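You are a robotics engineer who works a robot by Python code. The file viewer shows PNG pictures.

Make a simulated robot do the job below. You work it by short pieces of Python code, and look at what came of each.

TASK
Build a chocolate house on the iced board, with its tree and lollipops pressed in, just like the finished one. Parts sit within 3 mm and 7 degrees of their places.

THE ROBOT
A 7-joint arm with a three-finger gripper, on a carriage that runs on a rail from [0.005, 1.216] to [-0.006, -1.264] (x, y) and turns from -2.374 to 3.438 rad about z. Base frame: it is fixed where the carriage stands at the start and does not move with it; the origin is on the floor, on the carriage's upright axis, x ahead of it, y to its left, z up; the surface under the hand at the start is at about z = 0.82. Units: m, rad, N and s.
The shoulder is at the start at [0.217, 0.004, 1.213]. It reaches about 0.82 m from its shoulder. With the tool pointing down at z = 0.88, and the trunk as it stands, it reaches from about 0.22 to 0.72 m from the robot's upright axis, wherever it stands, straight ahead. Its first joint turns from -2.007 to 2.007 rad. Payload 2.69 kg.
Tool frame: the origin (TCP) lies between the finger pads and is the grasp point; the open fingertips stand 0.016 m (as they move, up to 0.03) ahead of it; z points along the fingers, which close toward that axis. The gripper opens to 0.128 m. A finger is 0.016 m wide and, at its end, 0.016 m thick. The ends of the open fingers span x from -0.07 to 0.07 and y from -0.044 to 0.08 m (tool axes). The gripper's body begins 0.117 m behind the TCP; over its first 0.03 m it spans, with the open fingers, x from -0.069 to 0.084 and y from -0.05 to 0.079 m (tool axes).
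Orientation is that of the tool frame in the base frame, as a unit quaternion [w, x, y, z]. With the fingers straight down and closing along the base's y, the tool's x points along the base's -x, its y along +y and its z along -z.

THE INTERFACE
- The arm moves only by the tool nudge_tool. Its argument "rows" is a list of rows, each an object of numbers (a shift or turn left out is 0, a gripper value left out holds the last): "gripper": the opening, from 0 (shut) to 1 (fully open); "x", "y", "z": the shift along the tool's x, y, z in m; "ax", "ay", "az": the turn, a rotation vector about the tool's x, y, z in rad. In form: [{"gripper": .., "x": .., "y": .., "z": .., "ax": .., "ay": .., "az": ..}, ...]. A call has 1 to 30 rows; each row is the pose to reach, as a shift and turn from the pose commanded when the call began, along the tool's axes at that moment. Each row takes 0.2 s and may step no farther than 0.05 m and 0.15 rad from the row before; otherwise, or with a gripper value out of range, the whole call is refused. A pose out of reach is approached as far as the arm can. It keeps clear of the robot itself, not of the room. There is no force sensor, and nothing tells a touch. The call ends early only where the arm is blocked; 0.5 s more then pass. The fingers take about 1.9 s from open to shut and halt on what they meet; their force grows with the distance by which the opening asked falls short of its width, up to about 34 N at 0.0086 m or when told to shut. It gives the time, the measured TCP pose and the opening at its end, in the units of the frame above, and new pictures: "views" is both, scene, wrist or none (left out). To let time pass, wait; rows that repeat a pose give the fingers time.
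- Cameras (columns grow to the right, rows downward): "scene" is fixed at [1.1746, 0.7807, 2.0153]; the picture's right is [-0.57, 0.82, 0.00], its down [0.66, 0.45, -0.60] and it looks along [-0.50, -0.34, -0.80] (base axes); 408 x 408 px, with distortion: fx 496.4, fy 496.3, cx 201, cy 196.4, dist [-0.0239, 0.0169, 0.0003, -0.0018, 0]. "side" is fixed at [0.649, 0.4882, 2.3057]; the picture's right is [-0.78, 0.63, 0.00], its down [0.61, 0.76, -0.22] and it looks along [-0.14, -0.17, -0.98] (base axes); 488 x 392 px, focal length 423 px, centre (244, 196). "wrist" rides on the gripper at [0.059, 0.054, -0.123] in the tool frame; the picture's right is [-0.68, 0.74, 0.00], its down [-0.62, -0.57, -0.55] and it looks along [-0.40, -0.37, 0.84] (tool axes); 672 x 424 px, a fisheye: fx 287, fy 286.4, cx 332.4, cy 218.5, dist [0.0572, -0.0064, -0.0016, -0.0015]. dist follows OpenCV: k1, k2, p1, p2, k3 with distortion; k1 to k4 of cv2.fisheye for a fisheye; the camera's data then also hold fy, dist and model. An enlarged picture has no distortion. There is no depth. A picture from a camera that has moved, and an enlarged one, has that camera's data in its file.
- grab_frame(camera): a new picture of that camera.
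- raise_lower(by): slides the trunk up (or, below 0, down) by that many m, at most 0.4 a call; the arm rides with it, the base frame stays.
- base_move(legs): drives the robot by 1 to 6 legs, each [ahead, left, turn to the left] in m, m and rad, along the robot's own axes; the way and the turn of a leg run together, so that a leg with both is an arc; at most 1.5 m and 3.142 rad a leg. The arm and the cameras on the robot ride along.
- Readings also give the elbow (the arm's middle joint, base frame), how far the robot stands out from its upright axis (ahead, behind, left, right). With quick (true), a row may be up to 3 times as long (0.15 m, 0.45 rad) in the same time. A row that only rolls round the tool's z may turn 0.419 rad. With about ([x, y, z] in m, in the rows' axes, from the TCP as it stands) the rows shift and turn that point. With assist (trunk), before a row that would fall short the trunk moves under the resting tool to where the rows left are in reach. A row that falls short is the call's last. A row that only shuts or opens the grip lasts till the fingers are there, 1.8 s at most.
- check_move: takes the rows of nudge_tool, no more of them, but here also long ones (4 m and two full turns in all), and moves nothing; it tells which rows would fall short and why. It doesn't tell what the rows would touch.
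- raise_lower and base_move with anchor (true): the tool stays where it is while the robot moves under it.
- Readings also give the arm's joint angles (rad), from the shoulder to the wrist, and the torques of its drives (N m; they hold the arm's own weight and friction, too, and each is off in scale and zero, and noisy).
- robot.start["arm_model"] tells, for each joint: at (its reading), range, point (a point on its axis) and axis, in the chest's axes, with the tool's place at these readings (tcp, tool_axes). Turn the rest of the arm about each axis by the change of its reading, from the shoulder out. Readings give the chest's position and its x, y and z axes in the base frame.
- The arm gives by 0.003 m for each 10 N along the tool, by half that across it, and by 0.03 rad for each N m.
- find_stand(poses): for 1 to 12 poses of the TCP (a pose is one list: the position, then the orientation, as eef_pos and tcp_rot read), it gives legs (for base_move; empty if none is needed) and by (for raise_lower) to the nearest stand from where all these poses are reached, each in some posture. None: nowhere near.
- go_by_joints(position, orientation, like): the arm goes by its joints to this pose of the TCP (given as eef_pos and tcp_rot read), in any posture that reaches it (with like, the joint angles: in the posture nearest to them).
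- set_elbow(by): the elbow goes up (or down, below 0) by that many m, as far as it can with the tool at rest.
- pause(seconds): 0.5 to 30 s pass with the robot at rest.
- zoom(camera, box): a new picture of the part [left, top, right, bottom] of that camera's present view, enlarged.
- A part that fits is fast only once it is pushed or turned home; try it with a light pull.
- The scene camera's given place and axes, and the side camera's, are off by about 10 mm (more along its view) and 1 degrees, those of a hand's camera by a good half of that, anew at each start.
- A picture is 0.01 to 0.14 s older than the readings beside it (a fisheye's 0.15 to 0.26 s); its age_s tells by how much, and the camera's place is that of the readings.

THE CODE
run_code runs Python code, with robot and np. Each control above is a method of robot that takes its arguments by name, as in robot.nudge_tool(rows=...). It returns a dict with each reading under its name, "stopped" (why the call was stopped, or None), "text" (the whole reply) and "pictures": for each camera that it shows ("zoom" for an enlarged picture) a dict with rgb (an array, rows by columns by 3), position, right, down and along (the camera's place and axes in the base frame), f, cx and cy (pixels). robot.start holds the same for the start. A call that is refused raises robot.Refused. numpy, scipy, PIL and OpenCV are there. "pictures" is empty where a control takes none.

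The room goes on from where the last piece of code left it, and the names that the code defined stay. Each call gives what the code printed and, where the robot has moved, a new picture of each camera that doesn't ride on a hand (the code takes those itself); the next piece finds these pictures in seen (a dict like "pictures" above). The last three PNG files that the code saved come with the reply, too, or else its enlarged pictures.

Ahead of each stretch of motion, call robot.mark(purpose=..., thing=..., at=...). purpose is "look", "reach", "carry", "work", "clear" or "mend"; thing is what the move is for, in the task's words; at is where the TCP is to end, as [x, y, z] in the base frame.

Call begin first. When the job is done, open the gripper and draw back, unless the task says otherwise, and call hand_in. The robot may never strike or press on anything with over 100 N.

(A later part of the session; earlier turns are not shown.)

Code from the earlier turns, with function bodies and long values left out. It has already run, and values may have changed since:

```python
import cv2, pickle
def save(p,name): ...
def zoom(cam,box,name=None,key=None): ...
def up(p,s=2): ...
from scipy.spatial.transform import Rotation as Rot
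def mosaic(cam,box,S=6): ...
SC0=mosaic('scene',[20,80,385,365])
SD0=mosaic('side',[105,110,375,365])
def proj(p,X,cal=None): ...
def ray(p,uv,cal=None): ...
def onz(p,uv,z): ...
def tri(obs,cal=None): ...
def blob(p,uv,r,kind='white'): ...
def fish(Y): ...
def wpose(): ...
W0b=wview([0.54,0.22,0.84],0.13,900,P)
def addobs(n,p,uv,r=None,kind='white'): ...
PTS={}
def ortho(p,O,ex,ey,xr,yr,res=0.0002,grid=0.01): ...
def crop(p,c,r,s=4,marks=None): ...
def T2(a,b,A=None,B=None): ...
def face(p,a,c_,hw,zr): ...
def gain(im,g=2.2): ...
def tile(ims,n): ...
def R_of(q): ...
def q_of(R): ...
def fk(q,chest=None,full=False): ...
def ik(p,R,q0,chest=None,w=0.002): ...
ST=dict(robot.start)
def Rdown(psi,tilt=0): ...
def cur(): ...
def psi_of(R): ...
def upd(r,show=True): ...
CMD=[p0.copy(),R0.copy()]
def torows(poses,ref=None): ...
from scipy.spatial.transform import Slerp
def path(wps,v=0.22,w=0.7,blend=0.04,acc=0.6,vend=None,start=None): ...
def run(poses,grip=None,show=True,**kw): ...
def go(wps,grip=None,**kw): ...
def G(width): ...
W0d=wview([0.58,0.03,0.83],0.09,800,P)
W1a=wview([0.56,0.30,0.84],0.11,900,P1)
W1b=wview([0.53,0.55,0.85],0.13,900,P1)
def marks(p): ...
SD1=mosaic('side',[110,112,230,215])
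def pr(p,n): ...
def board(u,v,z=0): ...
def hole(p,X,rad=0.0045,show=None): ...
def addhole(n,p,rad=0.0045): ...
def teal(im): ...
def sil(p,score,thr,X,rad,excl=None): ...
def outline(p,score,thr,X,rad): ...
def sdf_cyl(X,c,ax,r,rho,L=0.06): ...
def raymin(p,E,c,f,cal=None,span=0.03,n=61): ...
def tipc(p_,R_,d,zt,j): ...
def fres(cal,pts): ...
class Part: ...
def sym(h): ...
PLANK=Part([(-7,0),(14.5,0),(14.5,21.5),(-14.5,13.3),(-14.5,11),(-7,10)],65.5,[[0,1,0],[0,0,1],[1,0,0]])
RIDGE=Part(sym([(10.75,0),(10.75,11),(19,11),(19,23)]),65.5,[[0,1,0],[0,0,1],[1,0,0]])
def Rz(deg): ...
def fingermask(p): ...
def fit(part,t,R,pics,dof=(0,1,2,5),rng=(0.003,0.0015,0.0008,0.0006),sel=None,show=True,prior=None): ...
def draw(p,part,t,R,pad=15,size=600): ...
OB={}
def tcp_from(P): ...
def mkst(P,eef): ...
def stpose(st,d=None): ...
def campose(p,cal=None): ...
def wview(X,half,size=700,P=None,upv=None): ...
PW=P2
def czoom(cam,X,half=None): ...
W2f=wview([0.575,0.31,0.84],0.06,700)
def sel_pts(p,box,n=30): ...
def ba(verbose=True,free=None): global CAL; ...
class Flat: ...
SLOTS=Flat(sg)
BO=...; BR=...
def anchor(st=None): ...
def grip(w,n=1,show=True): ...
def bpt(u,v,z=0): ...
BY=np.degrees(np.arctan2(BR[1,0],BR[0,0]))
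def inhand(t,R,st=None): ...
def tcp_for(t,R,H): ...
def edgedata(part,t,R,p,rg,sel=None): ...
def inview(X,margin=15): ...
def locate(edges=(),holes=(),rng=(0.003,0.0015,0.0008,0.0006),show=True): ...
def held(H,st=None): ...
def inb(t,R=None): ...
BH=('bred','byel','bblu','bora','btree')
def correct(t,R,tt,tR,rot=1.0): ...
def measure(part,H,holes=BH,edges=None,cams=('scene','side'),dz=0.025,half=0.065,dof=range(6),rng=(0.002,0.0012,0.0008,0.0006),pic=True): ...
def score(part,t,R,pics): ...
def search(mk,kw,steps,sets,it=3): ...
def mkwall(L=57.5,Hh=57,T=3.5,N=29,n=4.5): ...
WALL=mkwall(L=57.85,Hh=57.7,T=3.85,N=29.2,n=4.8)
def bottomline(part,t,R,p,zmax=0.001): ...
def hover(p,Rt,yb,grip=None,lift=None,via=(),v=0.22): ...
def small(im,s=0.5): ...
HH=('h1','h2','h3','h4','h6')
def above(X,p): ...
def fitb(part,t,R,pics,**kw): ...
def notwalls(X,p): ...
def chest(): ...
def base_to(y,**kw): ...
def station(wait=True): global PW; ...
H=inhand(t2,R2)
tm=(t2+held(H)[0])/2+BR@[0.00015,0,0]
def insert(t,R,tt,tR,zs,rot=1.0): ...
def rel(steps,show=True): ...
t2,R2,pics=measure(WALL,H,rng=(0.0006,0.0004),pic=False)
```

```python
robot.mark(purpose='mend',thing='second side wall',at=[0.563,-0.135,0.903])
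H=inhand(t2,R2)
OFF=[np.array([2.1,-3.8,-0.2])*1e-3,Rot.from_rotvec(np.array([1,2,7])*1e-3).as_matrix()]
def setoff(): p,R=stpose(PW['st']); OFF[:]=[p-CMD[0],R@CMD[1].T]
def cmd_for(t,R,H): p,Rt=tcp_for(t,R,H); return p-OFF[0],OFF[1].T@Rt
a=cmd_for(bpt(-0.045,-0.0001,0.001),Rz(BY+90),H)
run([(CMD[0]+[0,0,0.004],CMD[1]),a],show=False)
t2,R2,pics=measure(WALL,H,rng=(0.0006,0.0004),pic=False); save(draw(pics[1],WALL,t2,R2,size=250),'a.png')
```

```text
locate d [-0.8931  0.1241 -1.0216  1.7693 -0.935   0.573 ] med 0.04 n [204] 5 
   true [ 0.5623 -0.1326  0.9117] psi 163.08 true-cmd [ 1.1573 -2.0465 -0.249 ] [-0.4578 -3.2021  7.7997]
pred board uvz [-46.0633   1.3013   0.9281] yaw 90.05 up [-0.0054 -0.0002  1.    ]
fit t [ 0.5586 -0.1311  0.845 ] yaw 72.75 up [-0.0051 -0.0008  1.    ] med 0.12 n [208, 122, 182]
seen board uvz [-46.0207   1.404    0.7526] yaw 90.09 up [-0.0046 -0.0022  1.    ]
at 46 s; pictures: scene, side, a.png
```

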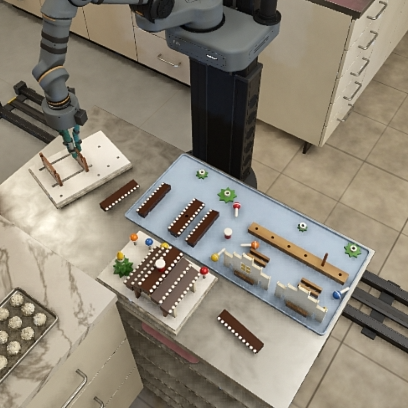

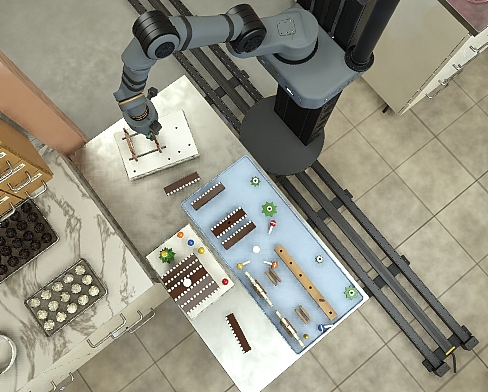

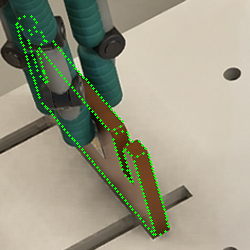

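```python
import io,contextlib
def quiet(f,*a,**k):
    with contextlib.redirect_stdout(io.StringIO()): return f(*a,**k)
def look(H,edges=None,holes=BH):
    """pose of the held part from the hand camera's fix on the board"""
    station(); Wb=wview(BO+[0,0,0.02],0.095,900)
    quiet(locate,[(SLOTS,BO,BR,Wb)] if edges is None else [(e[0],e[1],e[2],Wb)+tuple(e[3:]) for e in edges],holes)
    return held(H)
def centre(t,R,H,tt,tR,tol=0.00035,ytol=0.25,n=4,edges=None,holes=BH,zlow=0.0005):
    for i in range(n):
        e=tt-t; ey=np.degrees(Rot.from_matrix(tR@R.T).as_rotvec()[2])
        if np.abs(BR.T@e)[:2].max()<tol and abs(ey)<ytol: break
        if t[2]-tt[2]<0 and t[2]-tt[2]>-zlow: e[2]=0
        dR=Rz(ey if abs(ey)>ytol*0.6 else 0); run([(t+e+dR@(CMD[0]-t),dR@CMD[1])],show=False)
        t,R=look(H,edges,holes); print(inb(t,R))
    return t,R
H=inhand(t2,R2)
t2,R2=centre(t2,R2,H,bpt(-0.045,0,0.0007),Rz(BY+90))
small(PW['rgb'],0.3)
```

```text
board uvz [-44.593    0.2319   0.3497] yaw 90.06 up [-0.0049 -0.0026  1.    ]
board uvz [-44.6673   0.3548   0.3396] yaw 90.06 up [-0.005  -0.0025  1.    ]
board uvz [-44.9298   0.0277  -0.0339] yaw 90.07 up [-0.0039 -0.0013  1.    ]
at 49 s; pictures: scene, side, a.png
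```

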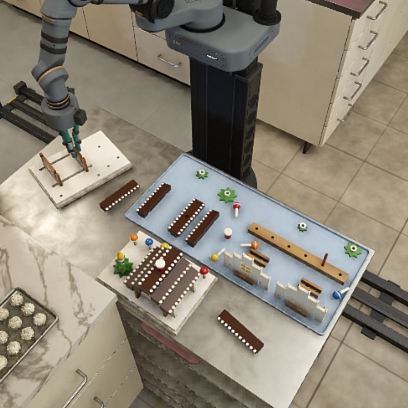

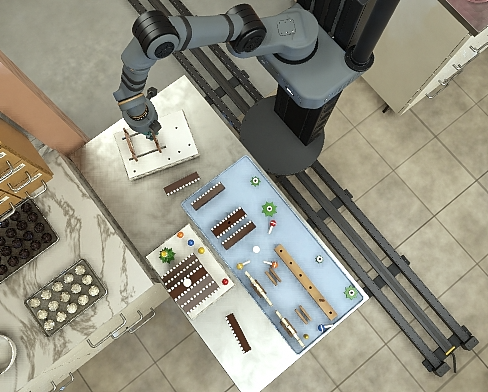

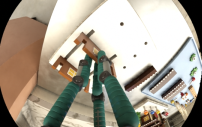

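```python
robot.mark(purpose='carry',thing='second side wall',at=[0.563,-0.134,0.903])
rel([(0,0,-1),(0,0,-3)],show=False); t2,R2=look(H); print(inb(t2,R2),ST['joint torques'])
if (t2-BO)[2]<-0.002:
    d=(t2-BO)[2]*1e3
    rel([(0,0,-3),(0,0,-8-d),(0,0,-10.5-d)],show=False); t2,R2=look(H); print(inb(t2,R2),ST['joint torques'])
small(PW['rgb'],0.3)
```

```text
board uvz [-45.0729   0.0104  -2.9258] yaw 90.05 up [-0.0048 -0.0027  1.    ] [0.0, 0.96, -18.07, -3.17, -0.17, -0.01, 0.01]
board uvz [-45.2333  -0.2522  -7.8576] yaw 90.04 up [-0.0047  0.0039  1.    ] [0.72, 1.29, -16.07, -3.05, -0.11, -0.18, 0.05]
at 51 s; pictures: scene, side, a.png
```

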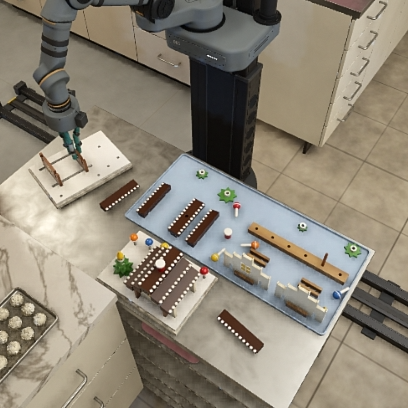

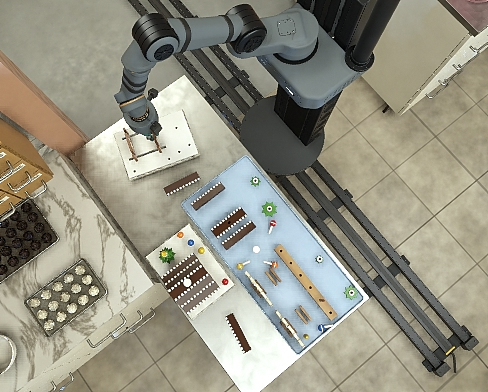

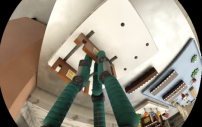

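```python
OB['W2']=(t2,R2)
def mkgable(L=69,T=3.85,S1=63,dS=20,lip=5,N=30,n=4.5,a=15.3,b=42):
    S2=S1+dS;S3=S2+dS
    return Part(sym([(43.8-n,0),(45-n,2),(45-n,N),(45+n,N),(45+n,2),(46.2+n,0),(L,0),(L,S1+lip),(L-3,S1+lip),(L-3,S1),(b,S1),(b,S2+lip),(b-3,S2+lip),(b-3,S2),(a,S2),(a,S3+lip),(a-3,S3+lip),(a-3,S3)]),T,[[1,0,0],[0,0,1],[0,1,0]])
kwg=search(mkgable,dict(L=69.2,T=3.85,S1=63.5,dS=20,lip=5,N=30,n=4.7,a=15.3,b=42.2),dict(L=0.2,S1=0.3,lip=0.3,N=0.4,n=0.2,a=0.2,b=0.2),[(*OB['g1'],[SC0,SD0,W1b]),(*OB['g2'],[SC0,SD0])],1)
GABLE=mkgable(**kwg)
for n in('g1','g2'): OB[n]=fit(GABLE,*OB[n],[SC0,SD0],dof=range(6),rng=(0.001,0.0006))
robot.mark(purpose='clear',thing='second side wall',at=[0.563,-0.134,0.96])
grip(0.030,show=False)
t,R=OB['g1']
robot.mark(purpose='reach',thing='back gable with the window',at=[float(t[0]+0.004),float(t[1]),0.93])
hover([t[0]+0.004,t[1],0.99],Rdown(180),0.30,lift=0.06)
station(); Wa=wview(t+[0,-0.02,0.05],0.085,800)
locate([(GABLE,t,R,Wa)],HH); save(draw(Wa,GABLE,t,R,size=400),'a.png')
pb=[czoom('scene',BO+[0,0,0.02]),czoom('side',BO+[0,0,0.02])]
for n in('W1','W2'): OB[n]=quiet(fitb,WALL,*OB[n],pb,dof=range(6),rng=(0.001,0.0006,0.0005)); print(n,inb(*OB[n]))
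```

```text
{'L': 69.2, 'T': 3.85, 'S1': 63.2, 'dS': 20, 'lip': 5, 'N': 30, 'n': 4.7, 'a': 15.3, 'b': 42.2} 1.2706594635145059
fit t [0.6017 0.5143 0.8252] yaw 89.78 up [-0.0019 -0.001   1.    ] med 0.05 n [354, 177]
fit t [0.6023 0.6743 0.8253] yaw 89.77 up [-0.0015  0.0005  1.    ] med 0.07 n [344, 173]
base [0.0018 0.2986 1.2329] 0.0123 tcp [0.6066 0.512  0.9887] None
locate d [ 0.683   1.8268 -1.5371  0.9365  2.2133  1.0002] med 0.09 n [204] 4 
   true [0.6069 0.5144 0.9873] psi -179.23 true-cmd [ 0.8224 -0.3985 -2.6559] [0.967  1.0801 7.0788]
W1 board uvz [44.9895 -1.0518 -8.3084] yaw 89.96 up [-0.0008  0.0024  1.    ]
W2 board uvz [-45.3051  -0.5066  -8.2445] yaw 90.19 up [0.0017 0.0046 1.    ]
at 58 s; pictures: scene, side, a.png
```

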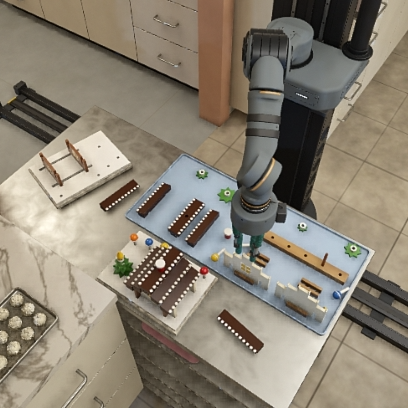

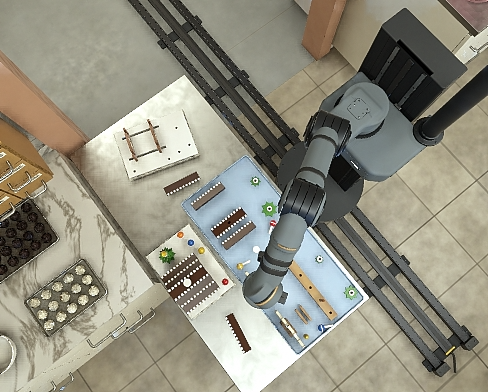

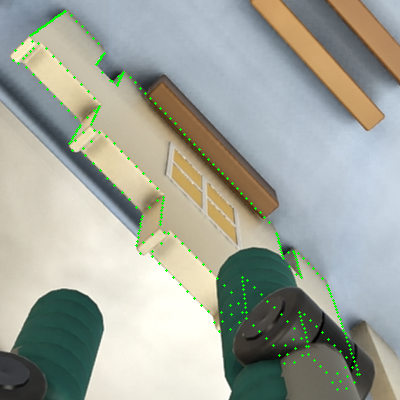

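```python
def pick_gable(n,v):
    global H,t2,R2,pics
    t,R=OB[n]; anchor(); go([([t[0]+0.004,t[1],0.930],Rdown(179.8))],v=0.1,show=False); grip(0.008)
    station(); Wa=wview(t+[0,-0.02,0.06],0.08,800); Ca=czoom('scene',t+[0,0,0.05]); quiet(locate,[],HH)
    t,R=fit(GABLE,t,R,[Wa,Ca],dof=range(6),rng=(0.002,0.001,0.0006)); H=inhand(t,R); print(H[0]); anchor()
    pp,Rp=tcp_for(bpt(0,v,0.056),Rz(BY),H); print('psi',psi_of(Rp))
    robot.mark(purpose='carry',thing='gable of the chocolate house',at=[float(a) for a in pp-[0,0,0.064]])
    go([(CMD[0]+[0,0,0.095],CMD[1])],v=0.15,show=False)
    base_to(0.0)
    go([(pp+[0,0,0.02],Rp),(pp,Rp)],blend=0.02,show=False)
def hidden(parts):
    def sel(X,p):
        c=campose(p)[1]; d=c-X; d/=np.linalg.norm(d,axis=1)[:,None]; Y=X[:,None]+d[:,None]*np.arange(0.001,0.16,0.001)[:,None]; ok=X[:,2]>BO[2]-0.0005
        for pt,t,R in parts:
            for o in ([0,0,0],[.0015,.0015,0],[-.0015,-.0015,0],[.0015,-.0015,0],[-.0015,.0015,0]): ok&=~pt.inside((Y+o-t)@R).any(1)
        return ok
    return sel
BUILT=[(WALL,*OB['W1']),(WALL,*OB['W2'])]
def look(H,part=None,holes=BH,show=False,own=True):
    station(); Wb=wview(BO+[0,0,0.02],0.10,900); occ=BUILT+([(part,*held(H))] if part is not None else [])
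    ed=[(SLOTS,BO,BR,Wb,hidden(occ))]+([(pt,t,R,Wb,hidden([o for o in occ if o[1] is not t])) for pt,t,R in BUILT] if own else [])
    (locate if show else lambda *a:quiet(locate,*a))(ed,holes); PW['Wb']=Wb
    return held(H)
def measure(part,H,cams=('scene','side'),dz=0.05,half=0.08,rng=(0.0008,0.0005,0.0004),holes=BH,size=400,own=True):
    t,R=look(H,part,holes,True,own); print('pred',inb(t,R)); pics=[wview(t+[0,0,dz],half,800)]+[czoom(c,t+[0,0,dz]) for c in cams]
    hd=hidden(BUILT)
    t2,R2=quiet(fit,part,t,R,pics,dof=range(6),rng=rng,sel=lambda S,p:hd(S@R.T+t,p)); print('seen',inb(t2,R2))
    save(tile([draw(p,part,t2,R2,size=size) for p in pics],3),'a.png')
    return t2,R2,pics
pick_gable('g1',-0.0422)
t2,R2,pics=measure(GABLE,H,rng=(0.0015,0.0008,0.0005))
```

```text
t=61.3 p [0.6064 0.5124 0.9306] psi 179.68 z [-0.     -0.0028 -1.    ] open 0.0163 stop None 
   q [-0.021, -0.457, 0.986, 1.431, -0.225, 0.845, -1.293] tq [0.45, 0.95, -20.15, -4.77, -0.16, -0.14, 0.04]
fit t [0.6017 0.5142 0.8257] yaw 89.38 up [-0.0047 -0.0008  1.    ] med 0.08 n [209, 317]
[-0.0024  0.0036  0.1054]
psi 73.05234898906556
base [-0.0016 -0.0045  1.2329] 0.0104 tcp [0.6042 0.2063 1.0249] None
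locate d [-0.2275 -1.7231 -1.2913  3.8626  1.751  -0.3705] med 0.06 n [193, 136, 90] 2 
   true [ 0.5848 -0.1926  1.0036] psi 73.17 true-cmd [-1.3648 -2.5238 -1.9847] [ 1.2879 -4.1351  1.9703]
pred board uvz [ -0.1838 -44.7519  54.0346] yaw 0.11 up [-0.0036 -0.0025  1.    ]
seen board uvz [ -0.994  -44.5261  53.7637] yaw 0.30 up [-0.0015 -0.0045  1.    ]
at 73 s; pictures: scene, side, a.png
```

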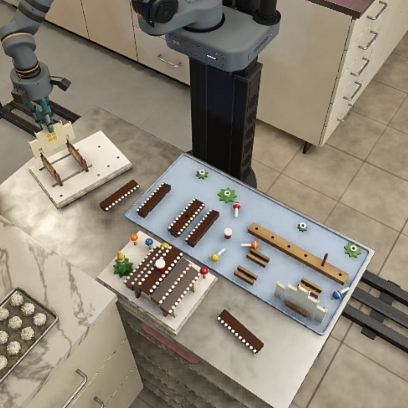

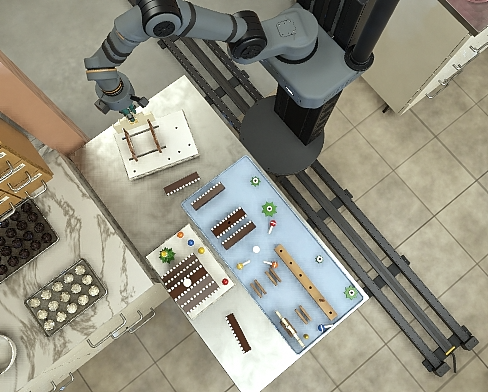

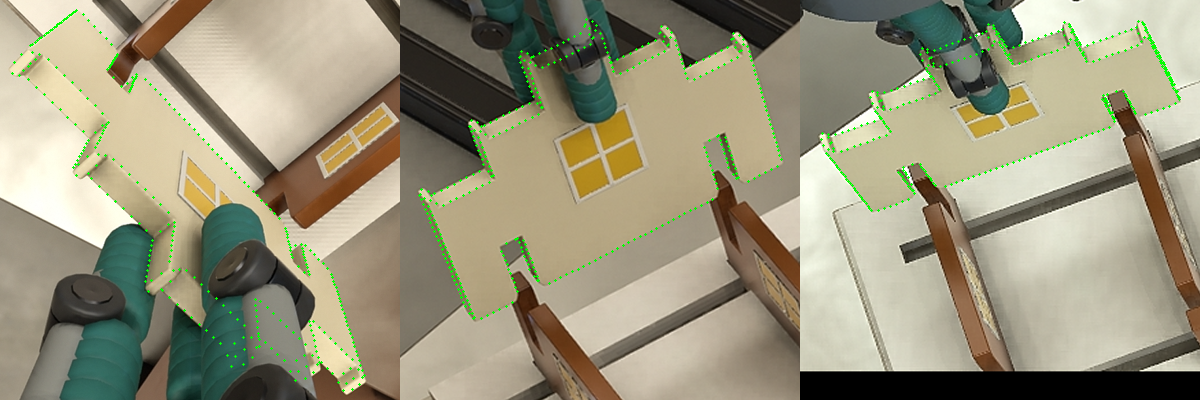

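```python
H=inhand(t2,R2)
a=correct(t2,R2,bpt(-0.0001,-0.0423,0.051),Rz(BY),rot=0.7); go([a,(a[0]-[0,0,0.028],a[1])],v=0.06,blend=0.002,show=False)
t2,R2,pics=measure(GABLE,H,size=300)
```

```text
locate d [-0.7439 -1.5318 -0.7718  4.8608  0.1826 -0.6371] med 0.06 n [145, 119, 83] 2 
   true [ 0.5859 -0.1907  0.974 ] psi 72.67 true-cmd [-1.9643 -2.8349 -0.8232] [ 3.665  -4.7605 -3.0036]
pred board uvz [ -0.5568 -42.5178  24.1635] yaw -0.19 up [-0.0003 -0.0038  1.    ]
seen board uvz [ -0.0918 -42.6453  24.1103] yaw -0.15 up [-0.0034 -0.0041  1.    ]
at 75 s; pictures: scene, side, a.png
```

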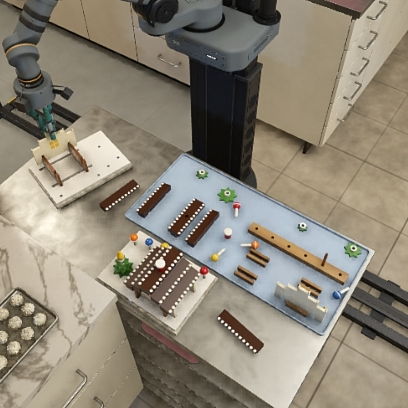

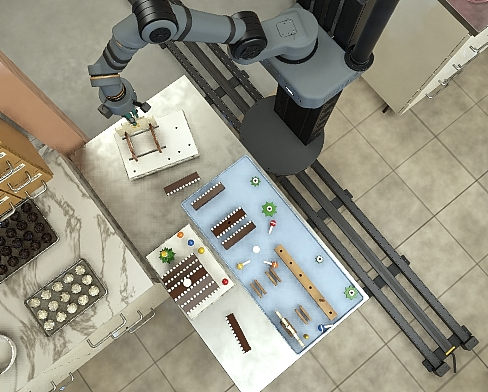

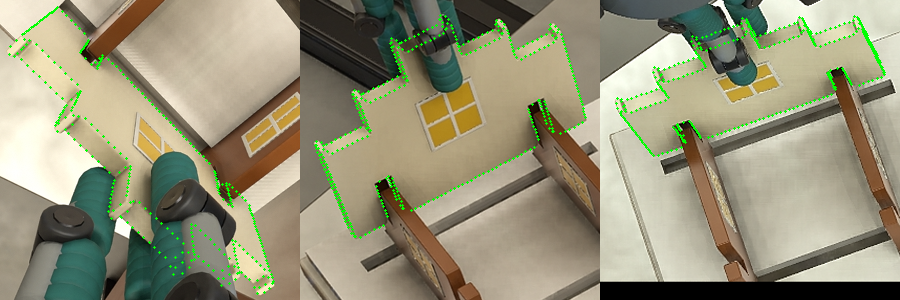

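```python
H=inhand(t2,R2)
a=correct(t2,R2,bpt(-0.0001,-0.0422,0.0012),Rz(BY),rot=0.5); go([a],v=0.03,show=False)
t2,R2,pics=measure(GABLE,H,size=300); print(ST['joint torques'])
```

```text
locate d [-0.6652 -2.5493 -2.4141  7.8281 -1.2574 -2.3344] med 0.06 n [98, 122, 94] 2 
   true [ 0.5867 -0.1906  0.9508] psi 72.65 true-cmd [-1.5203 -3.3348 -1.1999] [10.0582 -7.2922 -4.6923]
pred board uvz [  0.5326 -41.8198   0.8489] yaw -0.17 up [-0.0022 -0.0089  1.    ]
seen board uvz [  0.5395 -41.8106   1.3251] yaw -0.15 up [-0.0041 -0.0058  1.    ]
[0.46, 1.12, -18.98, -4.69, -0.12, -0.09, 0.06]
at 77 s; pictures: scene, side, a.png
```

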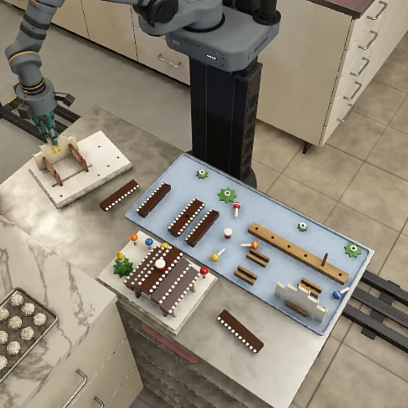

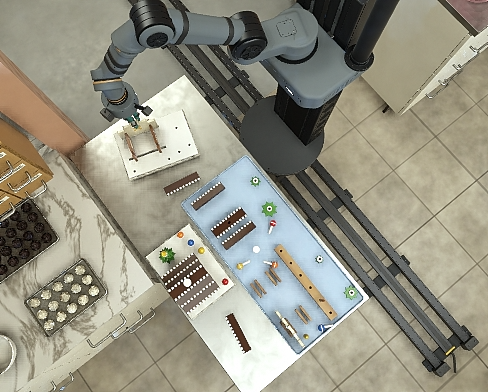

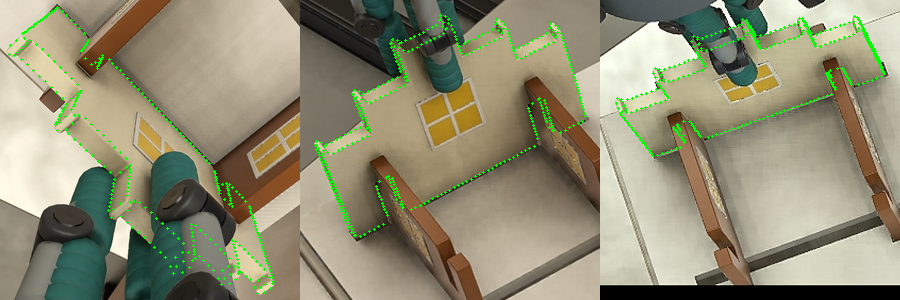

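```python
H=inhand(t2,R2)
def seat(H,part,first,floor=-8,over=2.5):
    rel(first,show=False); t,R=look(H,part); print(inb(t,R),ST['joint torques'])
    d=(t-BO)[2]*1e3
    if d<-1.8:
        rel([(0,0,(floor-d)/2),(0,0,floor-d),(0,0,floor-over-d)],show=False); t,R=look(H,part); print(inb(t,R),ST['joint torques'])
    return t,R
t2,R2=seat(H,GABLE,[(-0.5,-0.1,-0.5),(-0.5,-0.1,-2),(-0.5,-0.1,-4.2)])
small(PW['Wb']['rgb'],0.35)
```

```text
board uvz [  0.6179 -41.8354  -3.4073] yaw -0.15 up [-0.0047 -0.0057  1.    ] [0.76, 1.18, -19.23, -4.32, -0.08, -0.15, 0.08]
board uvz [  0.5437 -41.7517  -7.7357] yaw -0.19 up [-0.0016 -0.0077  1.    ] [0.42, 0.98, -16.27, -3.22, -0.12, -0.17, 0.05]
at 80 s; pictures: scene, side, a.png
```

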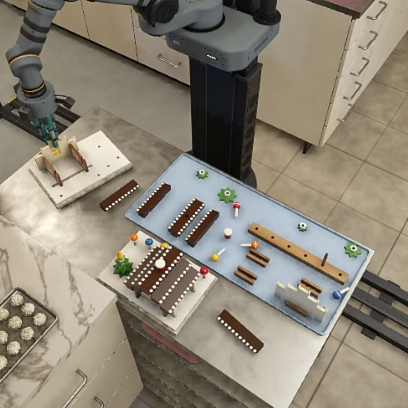

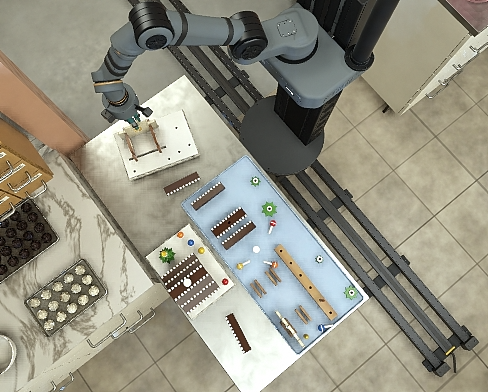

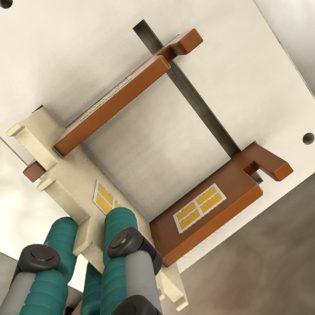

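```python
OB['G1']=(t2,R2)
robot.mark(purpose='clear',thing='back gable',at=[0.587,-0.19,1.0])
grip(0.030,show=False)
t,R=OB['g2']
robot.mark(purpose='reach',thing='front gable with the door',at=[float(t[0]+0.004),float(t[1]),0.93])
hover([t[0]+0.004,t[1],0.995],Rdown(180),0.46,lift=0.07)
station(); Wa=wview(t+[0,-0.02,0.05],0.085,800)
locate([(GABLE,t,R,Wa)],HH); save(draw(Wa,GABLE,t,R,size=400),'a.png')
def refit(names,z=0.04):
    global BUILT
    pb=[czoom('scene',BO+[0,0,z],0.1),czoom('side',BO+[0,0,z],0.1)]
    for n,pt in names:
        t,R=OB[n]; hd=hidden([(p_,*OB[m]) for m,p_ in ALL if m!=n])
        OB[n]=quiet(fit,pt,t,R,pb,dof=range(6),rng=(0.001,0.0006,0.0005),sel=lambda S,p:hd(S@R.T+t,p)); print(n,inb(*OB[n]))
    BUILT=[(pt,*OB[n]) for n,pt in ALL]; return pb
ALL=[('W1',WALL),('W2',WALL),('G1',GABLE)]; pb=refit(ALL)
```

```text
base [0.0013 0.4568 1.233 ] 0.0058 tcp [0.6081 0.6666 0.9943] None
locate d [-0.6496  1.0753 -0.8098  0.3788  0.769  -0.9327] med 0.10 n [219] 1 
   true [0.6078 0.6683 0.9942] psi 179.80 true-cmd [-2.5586  0.8695 -0.8313] [-0.4407 -2.9617  2.4212]
W1 board uvz [45.0445 -0.3546 -8.2617] yaw 89.94 up [-0.0019  0.0031  1.    ]
W2 board uvz [-45.186   -0.1552  -8.183 ] yaw 90.16 up [-0.0021  0.0034  1.    ]
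G1 board uvz [  0.8388 -41.8195  -7.5696] yaw 0.01 up [-0.0013 -0.001   1.    ]
at 88 s; pictures: scene, side, a.png
```

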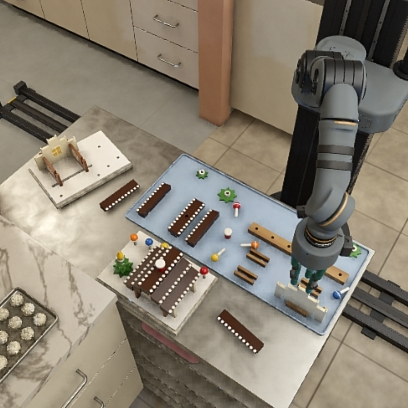

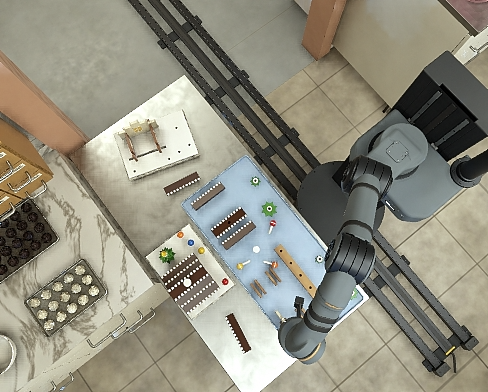

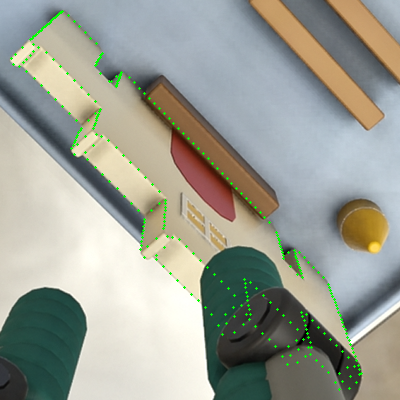

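```python
pick_gable('g2',0.0418)
t2,R2,pics=measure(GABLE,H,rng=(0.0015,0.0008,0.0005),size=300)
```

```text
t=90.1 p [0.6069 0.6735 0.9298] psi 179.68 z [ 0.0014 -0.0014 -1.    ] open 0.016 stop None 
   q [-0.052, -0.433, 0.986, 1.433, -0.223, 0.84, -1.292] tq [0.11, 1.37, -20.28, -4.93, -0.21, -0.06, 0.03]
fit t [0.6026 0.6743 0.8254] yaw 89.44 up [-0.0048 -0.0011  1.    ] med 0.09 n [223, 321]
[-0.0007  0.0038  0.1051]
psi 72.979067219205
base [-0.0012 -0.0066  1.2333] -0.0062 tcp [0.6073 0.2024 1.0257] None
locate d [ 1.5793 -1.727  -1.2646  1.0937  0.5256 -1.2099] med 0.06 n [94, 73, 68, 142] 4 
   true [ 0.6137 -0.1129  1.0047] psi 73.13 true-cmd [ 1.0664 -2.7247 -0.5883] [ 2.263  -2.1034  2.5595]
pred board uvz [ 1.9588 39.8116 55.425 ] yaw 0.15 up [-0.0013 -0.0028  1.    ]
seen board uvz [ 1.4684 39.8143 55.3266] yaw 0.39 up [-0.0031 -0.002   1.    ]
at 100 s; pictures: scene, side, a.png
```

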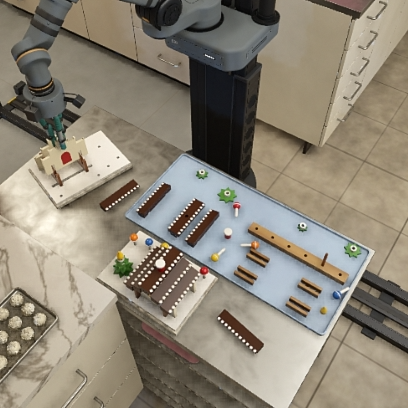

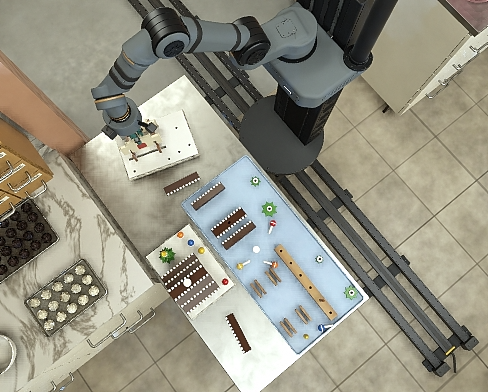

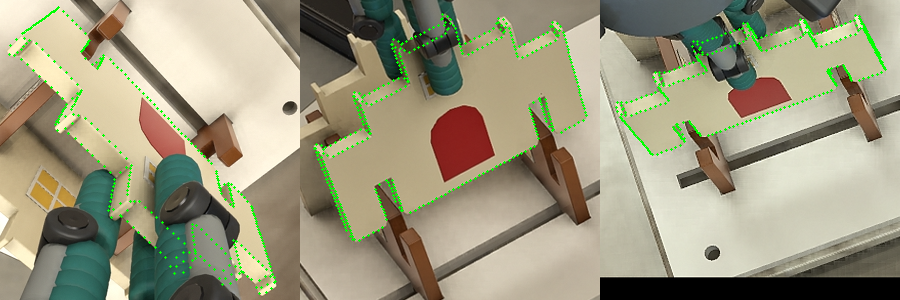

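```python
H=inhand(t2,R2)
a=correct(t2,R2,bpt(0,0.0418,0.051),Rz(BY),rot=0.6); go([a,(a[0]-[0,0,0.028],a[1])],v=0.06,blend=0.002,show=False)
t2,R2,pics=measure(GABLE,H,size=250); e=BR.T@(t2-bpt(0,0.0418))
if np.abs(e[:2]).max()<0.0013:
    H=inhand(t2,R2); a=correct(t2,R2,bpt(0,0.0418,0.0012),Rz(BY),rot=0.5)
    go([(np.r_[a[0][:2],CMD[0][2]-0.003],a[1]),a],v=0.03,blend=0.002,show=False)
    t2,R2,pics=measure(GABLE,H,size=250); print(ST['joint torques'])
```

```text
locate d [-1.159  -1.1577 -1.1997  3.0627  0.4846 -0.4221] med 0.08 n [48, 57, 67, 136] 4 
   true [ 0.6117 -0.11    0.9721] psi 72.63 true-cmd [-0.4226 -2.2264 -0.8417] [ 2.8454 -3.9606 -1.972 ]
pred board uvz [-1.3725 41.9564 22.7525] yaw -0.11 up [-0.0028 -0.0019  1.    ]
seen board uvz [-1.0966 41.9122 22.5284] yaw -0.11 up [-0.003 -0.003  1.   ]
locate d [-0.4676 -1.7212 -0.3876  2.9846  1.5523 -0.0237] med 0.09 n [2, 56, 83, 145] 4 
   true [ 0.613  -0.1096  0.9505] psi 72.66 true-cmd [-0.3095 -1.443  -1.1352] [ 3.9605 -6.1594 -2.4816]
pred board uvz [ 0.062  42.7634  0.9121] yaw -0.08 up [-0.0033 -0.0032  1.    ]
seen board uvz [-0.0067 42.5125  1.1019] yaw -0.07 up [-0.0027  0.0011  1.    ]
[0.28, 0.73, -19.54, -4.28, -0.07, -0.05, 0.05]
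at 104 s; pictures: scene, side, a.png
```

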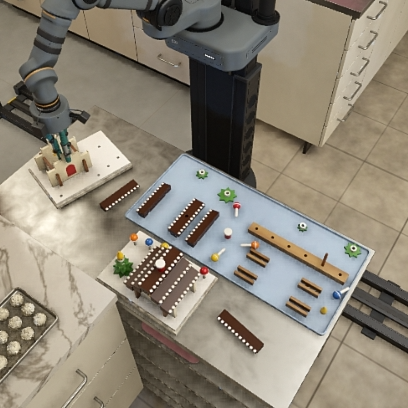

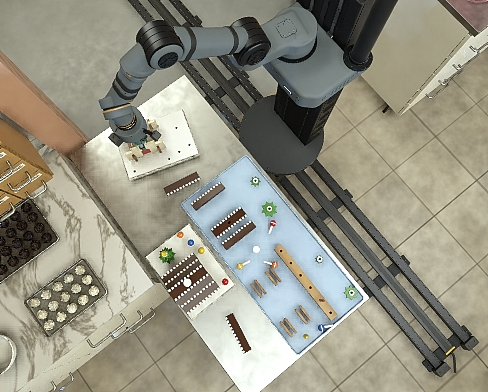

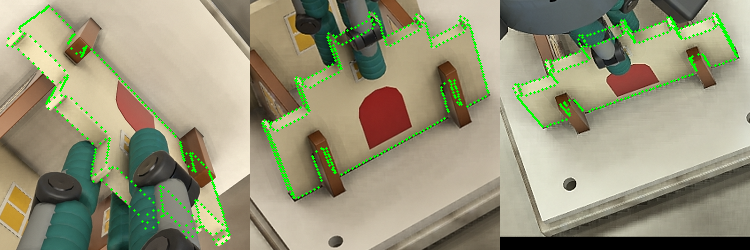

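```python
H=inhand(t2,R2)
t2,R2=seat(H,GABLE,[(0,-0.8,-0.2),(0,-0.8,-2),(0,-0.8,-4.2)])
small(PW['Wb']['rgb'],0.3)
```

```text
board uvz [ 0.5289 41.39   -2.1958] yaw -0.02 up [-0.0044  0.0015  1.    ] [0.59, 1.0, -19.13, -4.02, -0.14, -0.04, 0.06]
board uvz [ 0.4744 41.548  -7.5963] yaw -0.04 up [-0.0007  0.0012  1.    ] [0.49, 0.92, -16.65, -3.65, -0.1, -0.22, 0.08]
at 106 s; pictures: scene, side, a.png
```

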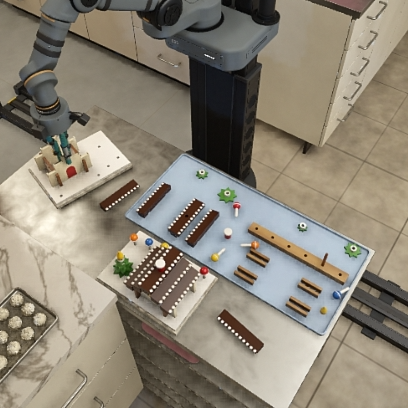

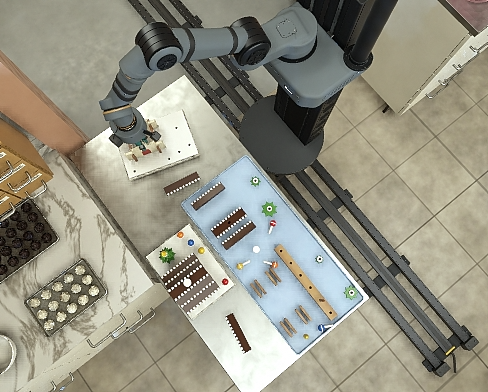

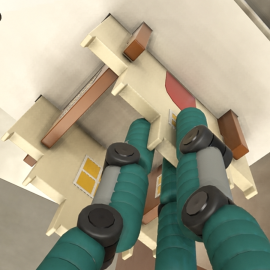

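```python
OB['G2']=(t2,R2); ALL.append(('G2',GABLE)); BUILT=[(pt,*OB[n]) for n,pt in ALL]
def from_dots(a,b,z):
    x=(b-a)*[1,1,0]; x/=np.linalg.norm(x); R=np.array([x,np.cross([0,0,1],x),[0,0,1]]).T; t=(a+b)/2+R[:,1]*0.0113; t[2]=z; return t,R
cA=tri([(SC0,np.array((706.3,636.3))),(SD1,(532,401.5))])[0]; cB=tri([(SC0,np.array((521.3,772.7))),(SD1,(350,494.5))])[0]; print(cA,cB)
PTS['pC_0'],PTS['pC_10']=cB,cA
OB['A']=from_dots(PTS['pA_10'],PTS['pA_0'],0.8248); OB['B']=from_dots(PTS['pB_10'],PTS['pB_0'],0.8248); OB['C']=from_dots(cB,cA,0.821); OB['D']=from_dots(PTS['pD_0'],PTS['pD_10'],0.821)
OB['R']=((PTS['pRa_0']+PTS['pRa_10']+PTS['pRb_0']+PTS['pRb_10'])/4*[1,1,0]+[0,0,0.8248],Rz(0))
def mkplank(L=65.5,yi=14.5,yo=-14.5,yb=-7,hi=21.5,ho=13.3,hu=11,hb=10): return Part([(yb,0),(yi,0),(yi,hi),(yo,ho),(yo,hu),(yb,hb)],L,[[0,1,0],[0,0,1],[1,0,0]])
PV=dict(A=[SC0,SD1,W0b],B=[SC0,SD0,W1a,W2f],C=[SC0,SD1,W0d],D=[SC0,SD0])
for n in 'ABCD': OB[n]=quiet(fit,PLANK,*OB[n],PV[n],rng=(0.0015,0.001,0.0006))
kwp=search(mkplank,dict(L=65.5,yi=14.5,yo=-14.5,yb=-7,hi=21.5,ho=13.3,hu=11,hb=10),dict(L=0.2,yi=0.2,yo=0.2,yb=0.3,hi=0.3,ho=0.3,hu=0.5),[(*OB[n],PV[n]) for n in 'BC'],1)
PLANK=mkplank(**kwp)
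for n in 'ABCD': OB[n]=fit(PLANK,*OB[n],PV[n],rng=(0.001,0.0006))
OB['R']=fit(RIDGE,*OB['R'],[SC0,SD0,W0b],rng=(0.0015,0.001,0.0006))
save(tile([draw(PV[n][2 if n!='D' else 0],PLANK,*OB[n],size=330) for n in 'ABCD'],4),'a.png')
for n in 'CD':
    t,R=OB[n]; ps=np.degrees(np.arctan2(R[1,1],R[0,1]))
    for tl in (0,4,7): print(n,tl,robot.find_stand(poses=[list(map(float,t-0.0077*R[:,1]+[0,0,0.033]))+q_of(Rdown(ps,tl))])['text'].replace('\n',' '))
```

```text
[0.528  0.083  0.8359] [0.6465 0.0618 0.8364]
{'L': 65.9, 'yi': 14.7, 'yo': -14.9, 'yb': -6.4, 'hi': 21.8, 'ho': 13.3, 'hu': 11, 'hb': 10} 1.8217737064474515
fit t [0.5398 0.1537 0.825 ] yaw 0.02 up [0. 0. 1.] med 0.22 n [196, 184, 171]
fit t [0.5406 0.3313 0.8252] yaw -0.23 up [0. 0. 1.] med 0.13 n [193, 184, 168, 114]
fit t [0.5848 0.0596 0.8205] yaw 169.69 up [0. 0. 1.] med 0.13 n [194, 178, 193]
fit t [0.744  0.5845 0.8206] yaw 80.02 up [0. 0. 1.] med 0.21 n [190, 184]
fit t [0.5407 0.2759 0.825 ] yaw -0.23 up [0. 0. 1.] med 0.20 n [191, 180, 143]
C 0 legs: [] by: 0.0
C 4 legs: [] by: 0.0
C 7 legs: [] by: 0.0
D 0 legs: None by: None
D 4 legs: [[-0.0007, 0.6016, 0.0]] by: -0.1
D 7 legs: [[-0.0007, 0.6016, 0.0]] by: -0.1
at 106 s; pictures: scene, side, a.png
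```

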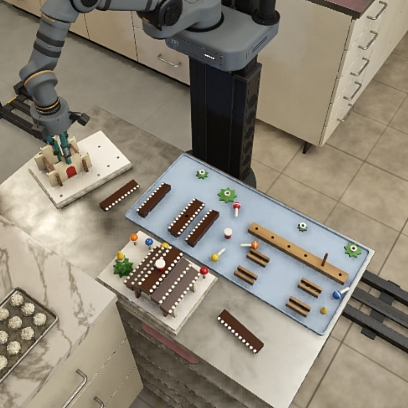

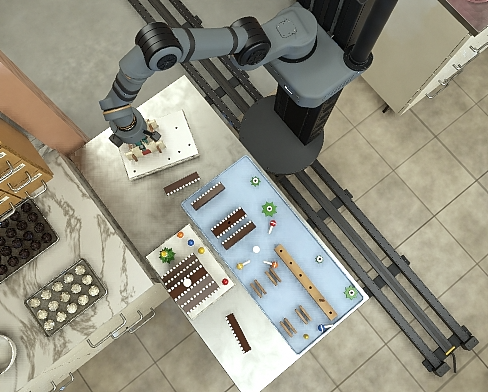

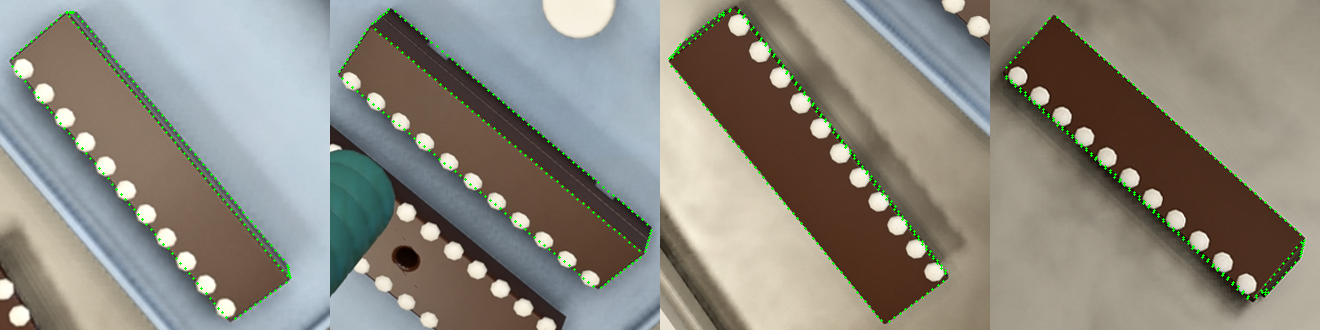

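```python
def fingers_on(im,xr,yr,res,p,Rt,d):
    for j in range(3):
        c=tipc(p,Rt,d,0.03,j); cv2.circle(im,(int((c[0]-xr[0])/res),int((yr[1]-c[1])/res)),int(0.008/res),(0,255,0),1)
def plank_grasp(n):
    t,R=OB[n]; return t-0.0077*R[:,1]+[0,0,0.034],Rdown(np.degrees(np.arctan2(R[1,1],R[0,1])))
xr,yr=(0.46,0.66),(0.01,0.20); im=ortho(SD1,[0,0,0.832],[1,0,0],[0,1,0],xr,yr,0.0004,0)
for n in 'AC': fingers_on(im,xr,yr,0.0004,*plank_grasp(n),0.036)
xr,yr=(0.46,0.66),(0.23,0.42); im2=ortho(SD0,[0,0,0.842],[1,0,0],[0,1,0],xr,yr,0.0004,0); fingers_on(im2,xr,yr,0.0004,*plank_grasp('B'),0.036)
save(tile([im,im2],2),'a.png')
pg,Rg=plank_grasp('C')
for mid in (-10,170):
    print(robot.check_move(rows=torows([(CMD[0]+[0,0,0.06],CMD[1]),((CMD[0]+pg)/2+[0,0,0.1],Rdown(mid)),(pg+[0,0,0.05],Rg),(pg,Rg)]))['text'])
```

```text
every row is in reach
every row is in reach
at 106 s; pictures: scene, side, a.png
```

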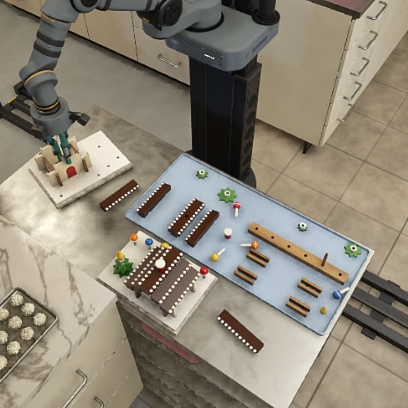

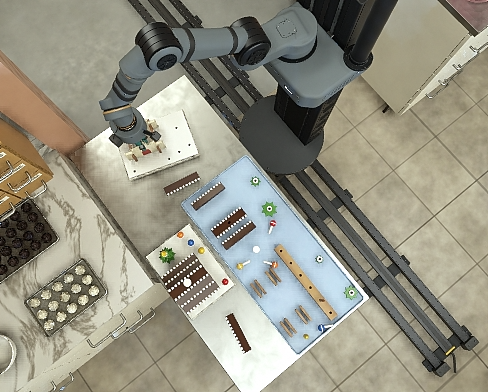

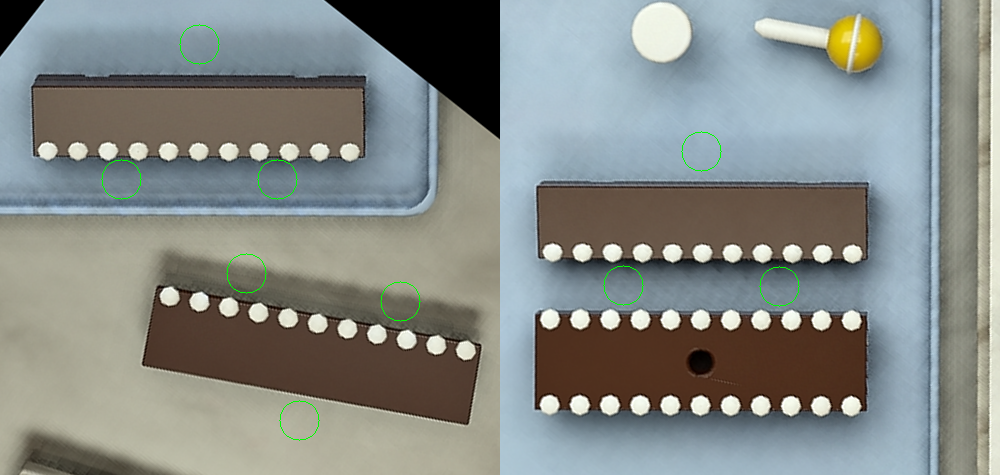

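```python
robot.mark(purpose='clear',thing='front gable',at=[0.613,-0.11,1.0])
grip(0.030,show=False)
pg,Rg=plank_grasp('C')
robot.mark(purpose='reach',thing='lower roof plank',at=[float(a) for a in pg])
go([(CMD[0]+[0,0,0.06],CMD[1]),([0.595,-0.02,0.995],Rdown(10)),(pg+[0,0,0.09],Rdown(-70)),(pg+[0,0,0.04],Rg)],grip=G(0.056),blend=0.04,w=0.72)
def at_part(n,part,half=0.08,others=()):
    t,R=OB[n]; station(); Wa=wview(t+[0,0,0.012],half,800)
    ed=[(part,t,R,Wa)]+[(pt,*OB[m],wview(OB[m][0]+[0,0,0.012],0.08,600)) for m,pt in others if inview(OB[m][0])]
    locate(ed,BH+HH); save(draw(Wa,part,t,R,size=350),'a.png'); return Wa
Wa=at_part('C',PLANK,others=[('A',PLANK)])
```

```text
t=112.8 p [0.5872 0.068  0.8936] psi -100.44 z [ 0.004  -0.0004 -1.    ] open 0.0564 stop None 
   q [-0.953, 1.065, 1.08, 1.415, -0.195, 0.747, 3.014] tq [0.1, 0.22, -20.83, -4.13, -0.27, -0.25, 0.11]
locate d [-0.4919 -0.4144 -0.3747  2.0839 -1.7908  0.1213] med 0.07 n [102, 147] 7 
   true [0.5866 0.0677 0.8945] psi -100.23 true-cmd [ 0.4109  0.5363 -0.0689] [ 0.1742 -4.1601  1.3996]
at 113 s; pictures: scene, side, a.png
```

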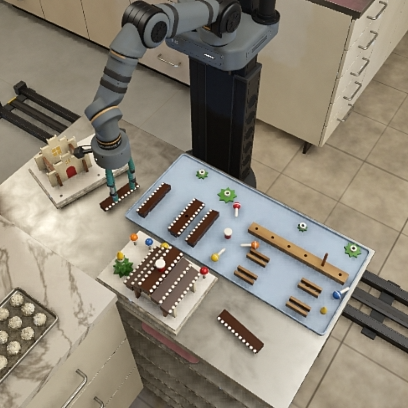

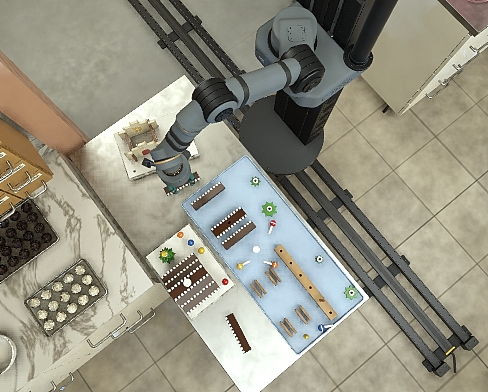

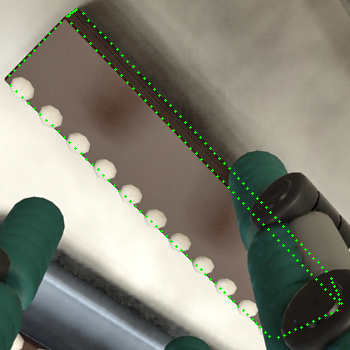

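```python
def take_plank(n,part=PLANK,w=0.039,pose=None):
    global H
    pg,Rg=pose or plank_grasp(n); anchor(); go([(pg,Rg)],v=0.08,show=False); grip(w)
    t,R=OB[n]; station(); quiet(locate,[],BH+HH); Wa=wview(t+[0,0,0.012],0.08,800); Ca=czoom('scene',t+[0,0,0.012])
    t,R=fit(part,t,R,[Wa,Ca],dof=range(6),rng=(0.0015,0.001,0.0006)); H=inhand(t,R); print(H[0],Rot.from_matrix(H[1]@np.diag([-1,1,-1])).as_rotvec()); anchor()
    save(tile([draw(p,part,t,R,size=350) for p in (Wa,Ca)],2),'a.png')
take_plank('C')
```

```text
t=115.3 p [0.5875 0.0652 0.8551] psi -100.33 z [ 0.0018 -0.0022 -1.    ] open 0.045 stop None 
   q [-0.983, 1.1, 1.183, 1.342, -0.188, 0.712, 3.018] tq [0.22, 1.08, -20.33, -3.86, -0.19, -0.04, 0.11]
fit t [0.5849 0.0582 0.8205] yaw 169.72 up [0.0045 0.0082 1.    ] med 0.12 n [92, 145]
[-0.0003  0.0078  0.0344] [-0.0057 -0.0039  0.0002]
at 116 s; pictures: scene, side, a.png
```

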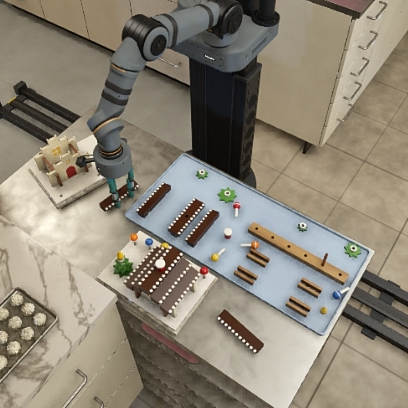

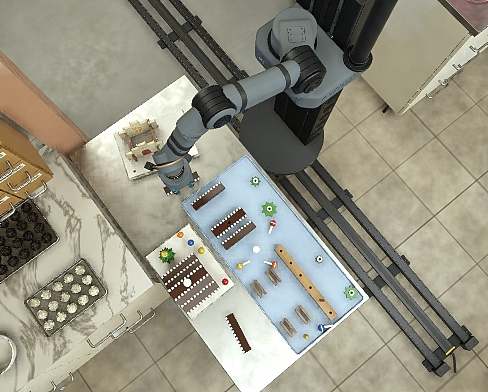

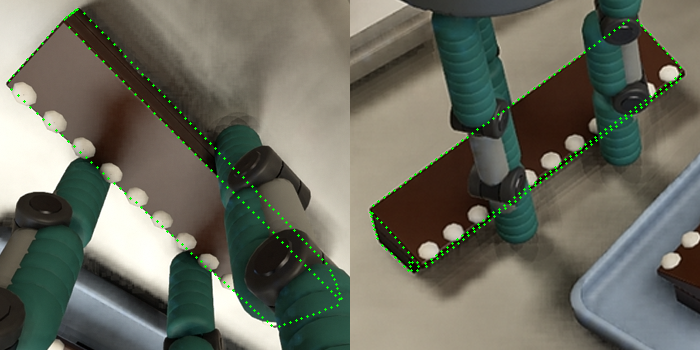

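```python
U0,V0=0.0006,-0.00015
def plank_goal(side,level,out=0.0,dz=0.0):
    u={0:0.0579,1:0.0310}[level]+out
    return bpt(U0+side*u,V0,-0.0078+0.0592+0.02*level+dz),Rz(BY+90*side)
def carry_plank(side,level,yb=None,thing='roof plank'):
    pp,Rp=tcp_for(*plank_goal(side,level,0.004,0.013),H)
    robot.mark(purpose='carry',thing=thing,at=[float(a) for a in tcp_for(*plank_goal(side,level),H)[0]])
    top=np.r_[pp[:2],1.0]; p,R=CMD
    sl=Slerp([0,1],Rot.from_matrix([R,Rp]))
    go([(p+[0,0,0.05],R),(np.r_[(p[:2]*0.6+pp[:2]*0.4),1.0],sl(0.6).as_matrix()),(top,Rp),(pp,Rp)],blend=0.025)
carry_plank(-1,0,thing='lower roof plank')
t2,R2,pics=measure(PLANK,H,dz=0.012,size=350,rng=(0.0012,0.0008,0.0005))
```

```text
t=119.3 p [ 0.5351 -0.1252  0.9421] psi -17.41 z [-0.0063  0.0053 -1.    ] open 0.045 stop None 
   q [-0.641, 1.178, 0.876, 1.625, -0.194, 0.756, 1.133] tq [0.01, 1.28, -19.41, -4.06, -0.14, -0.1, 0.11]
locate d [-0.7722 -0.7462 -0.6089 -1.0479  0.846  -0.3424] med 0.10 n [85, 46, 163, 127] 4 
   true [ 0.5345 -0.1265  0.942 ] psi -17.40 true-cmd [-1.858  -0.8078 -1.0012] [ 1.2307  6.2301 -1.101 ]
pred board uvz [-63.0503  -1.5067  63.3518] yaw -90.06 up [0.0063 0.0007 1.    ]
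seen board uvz [-63.0841  -1.4526  63.4659] yaw -90.20 up [ 0.0291 -0.0045  0.9996]
at 120 s; pictures: scene, side, a.png
```

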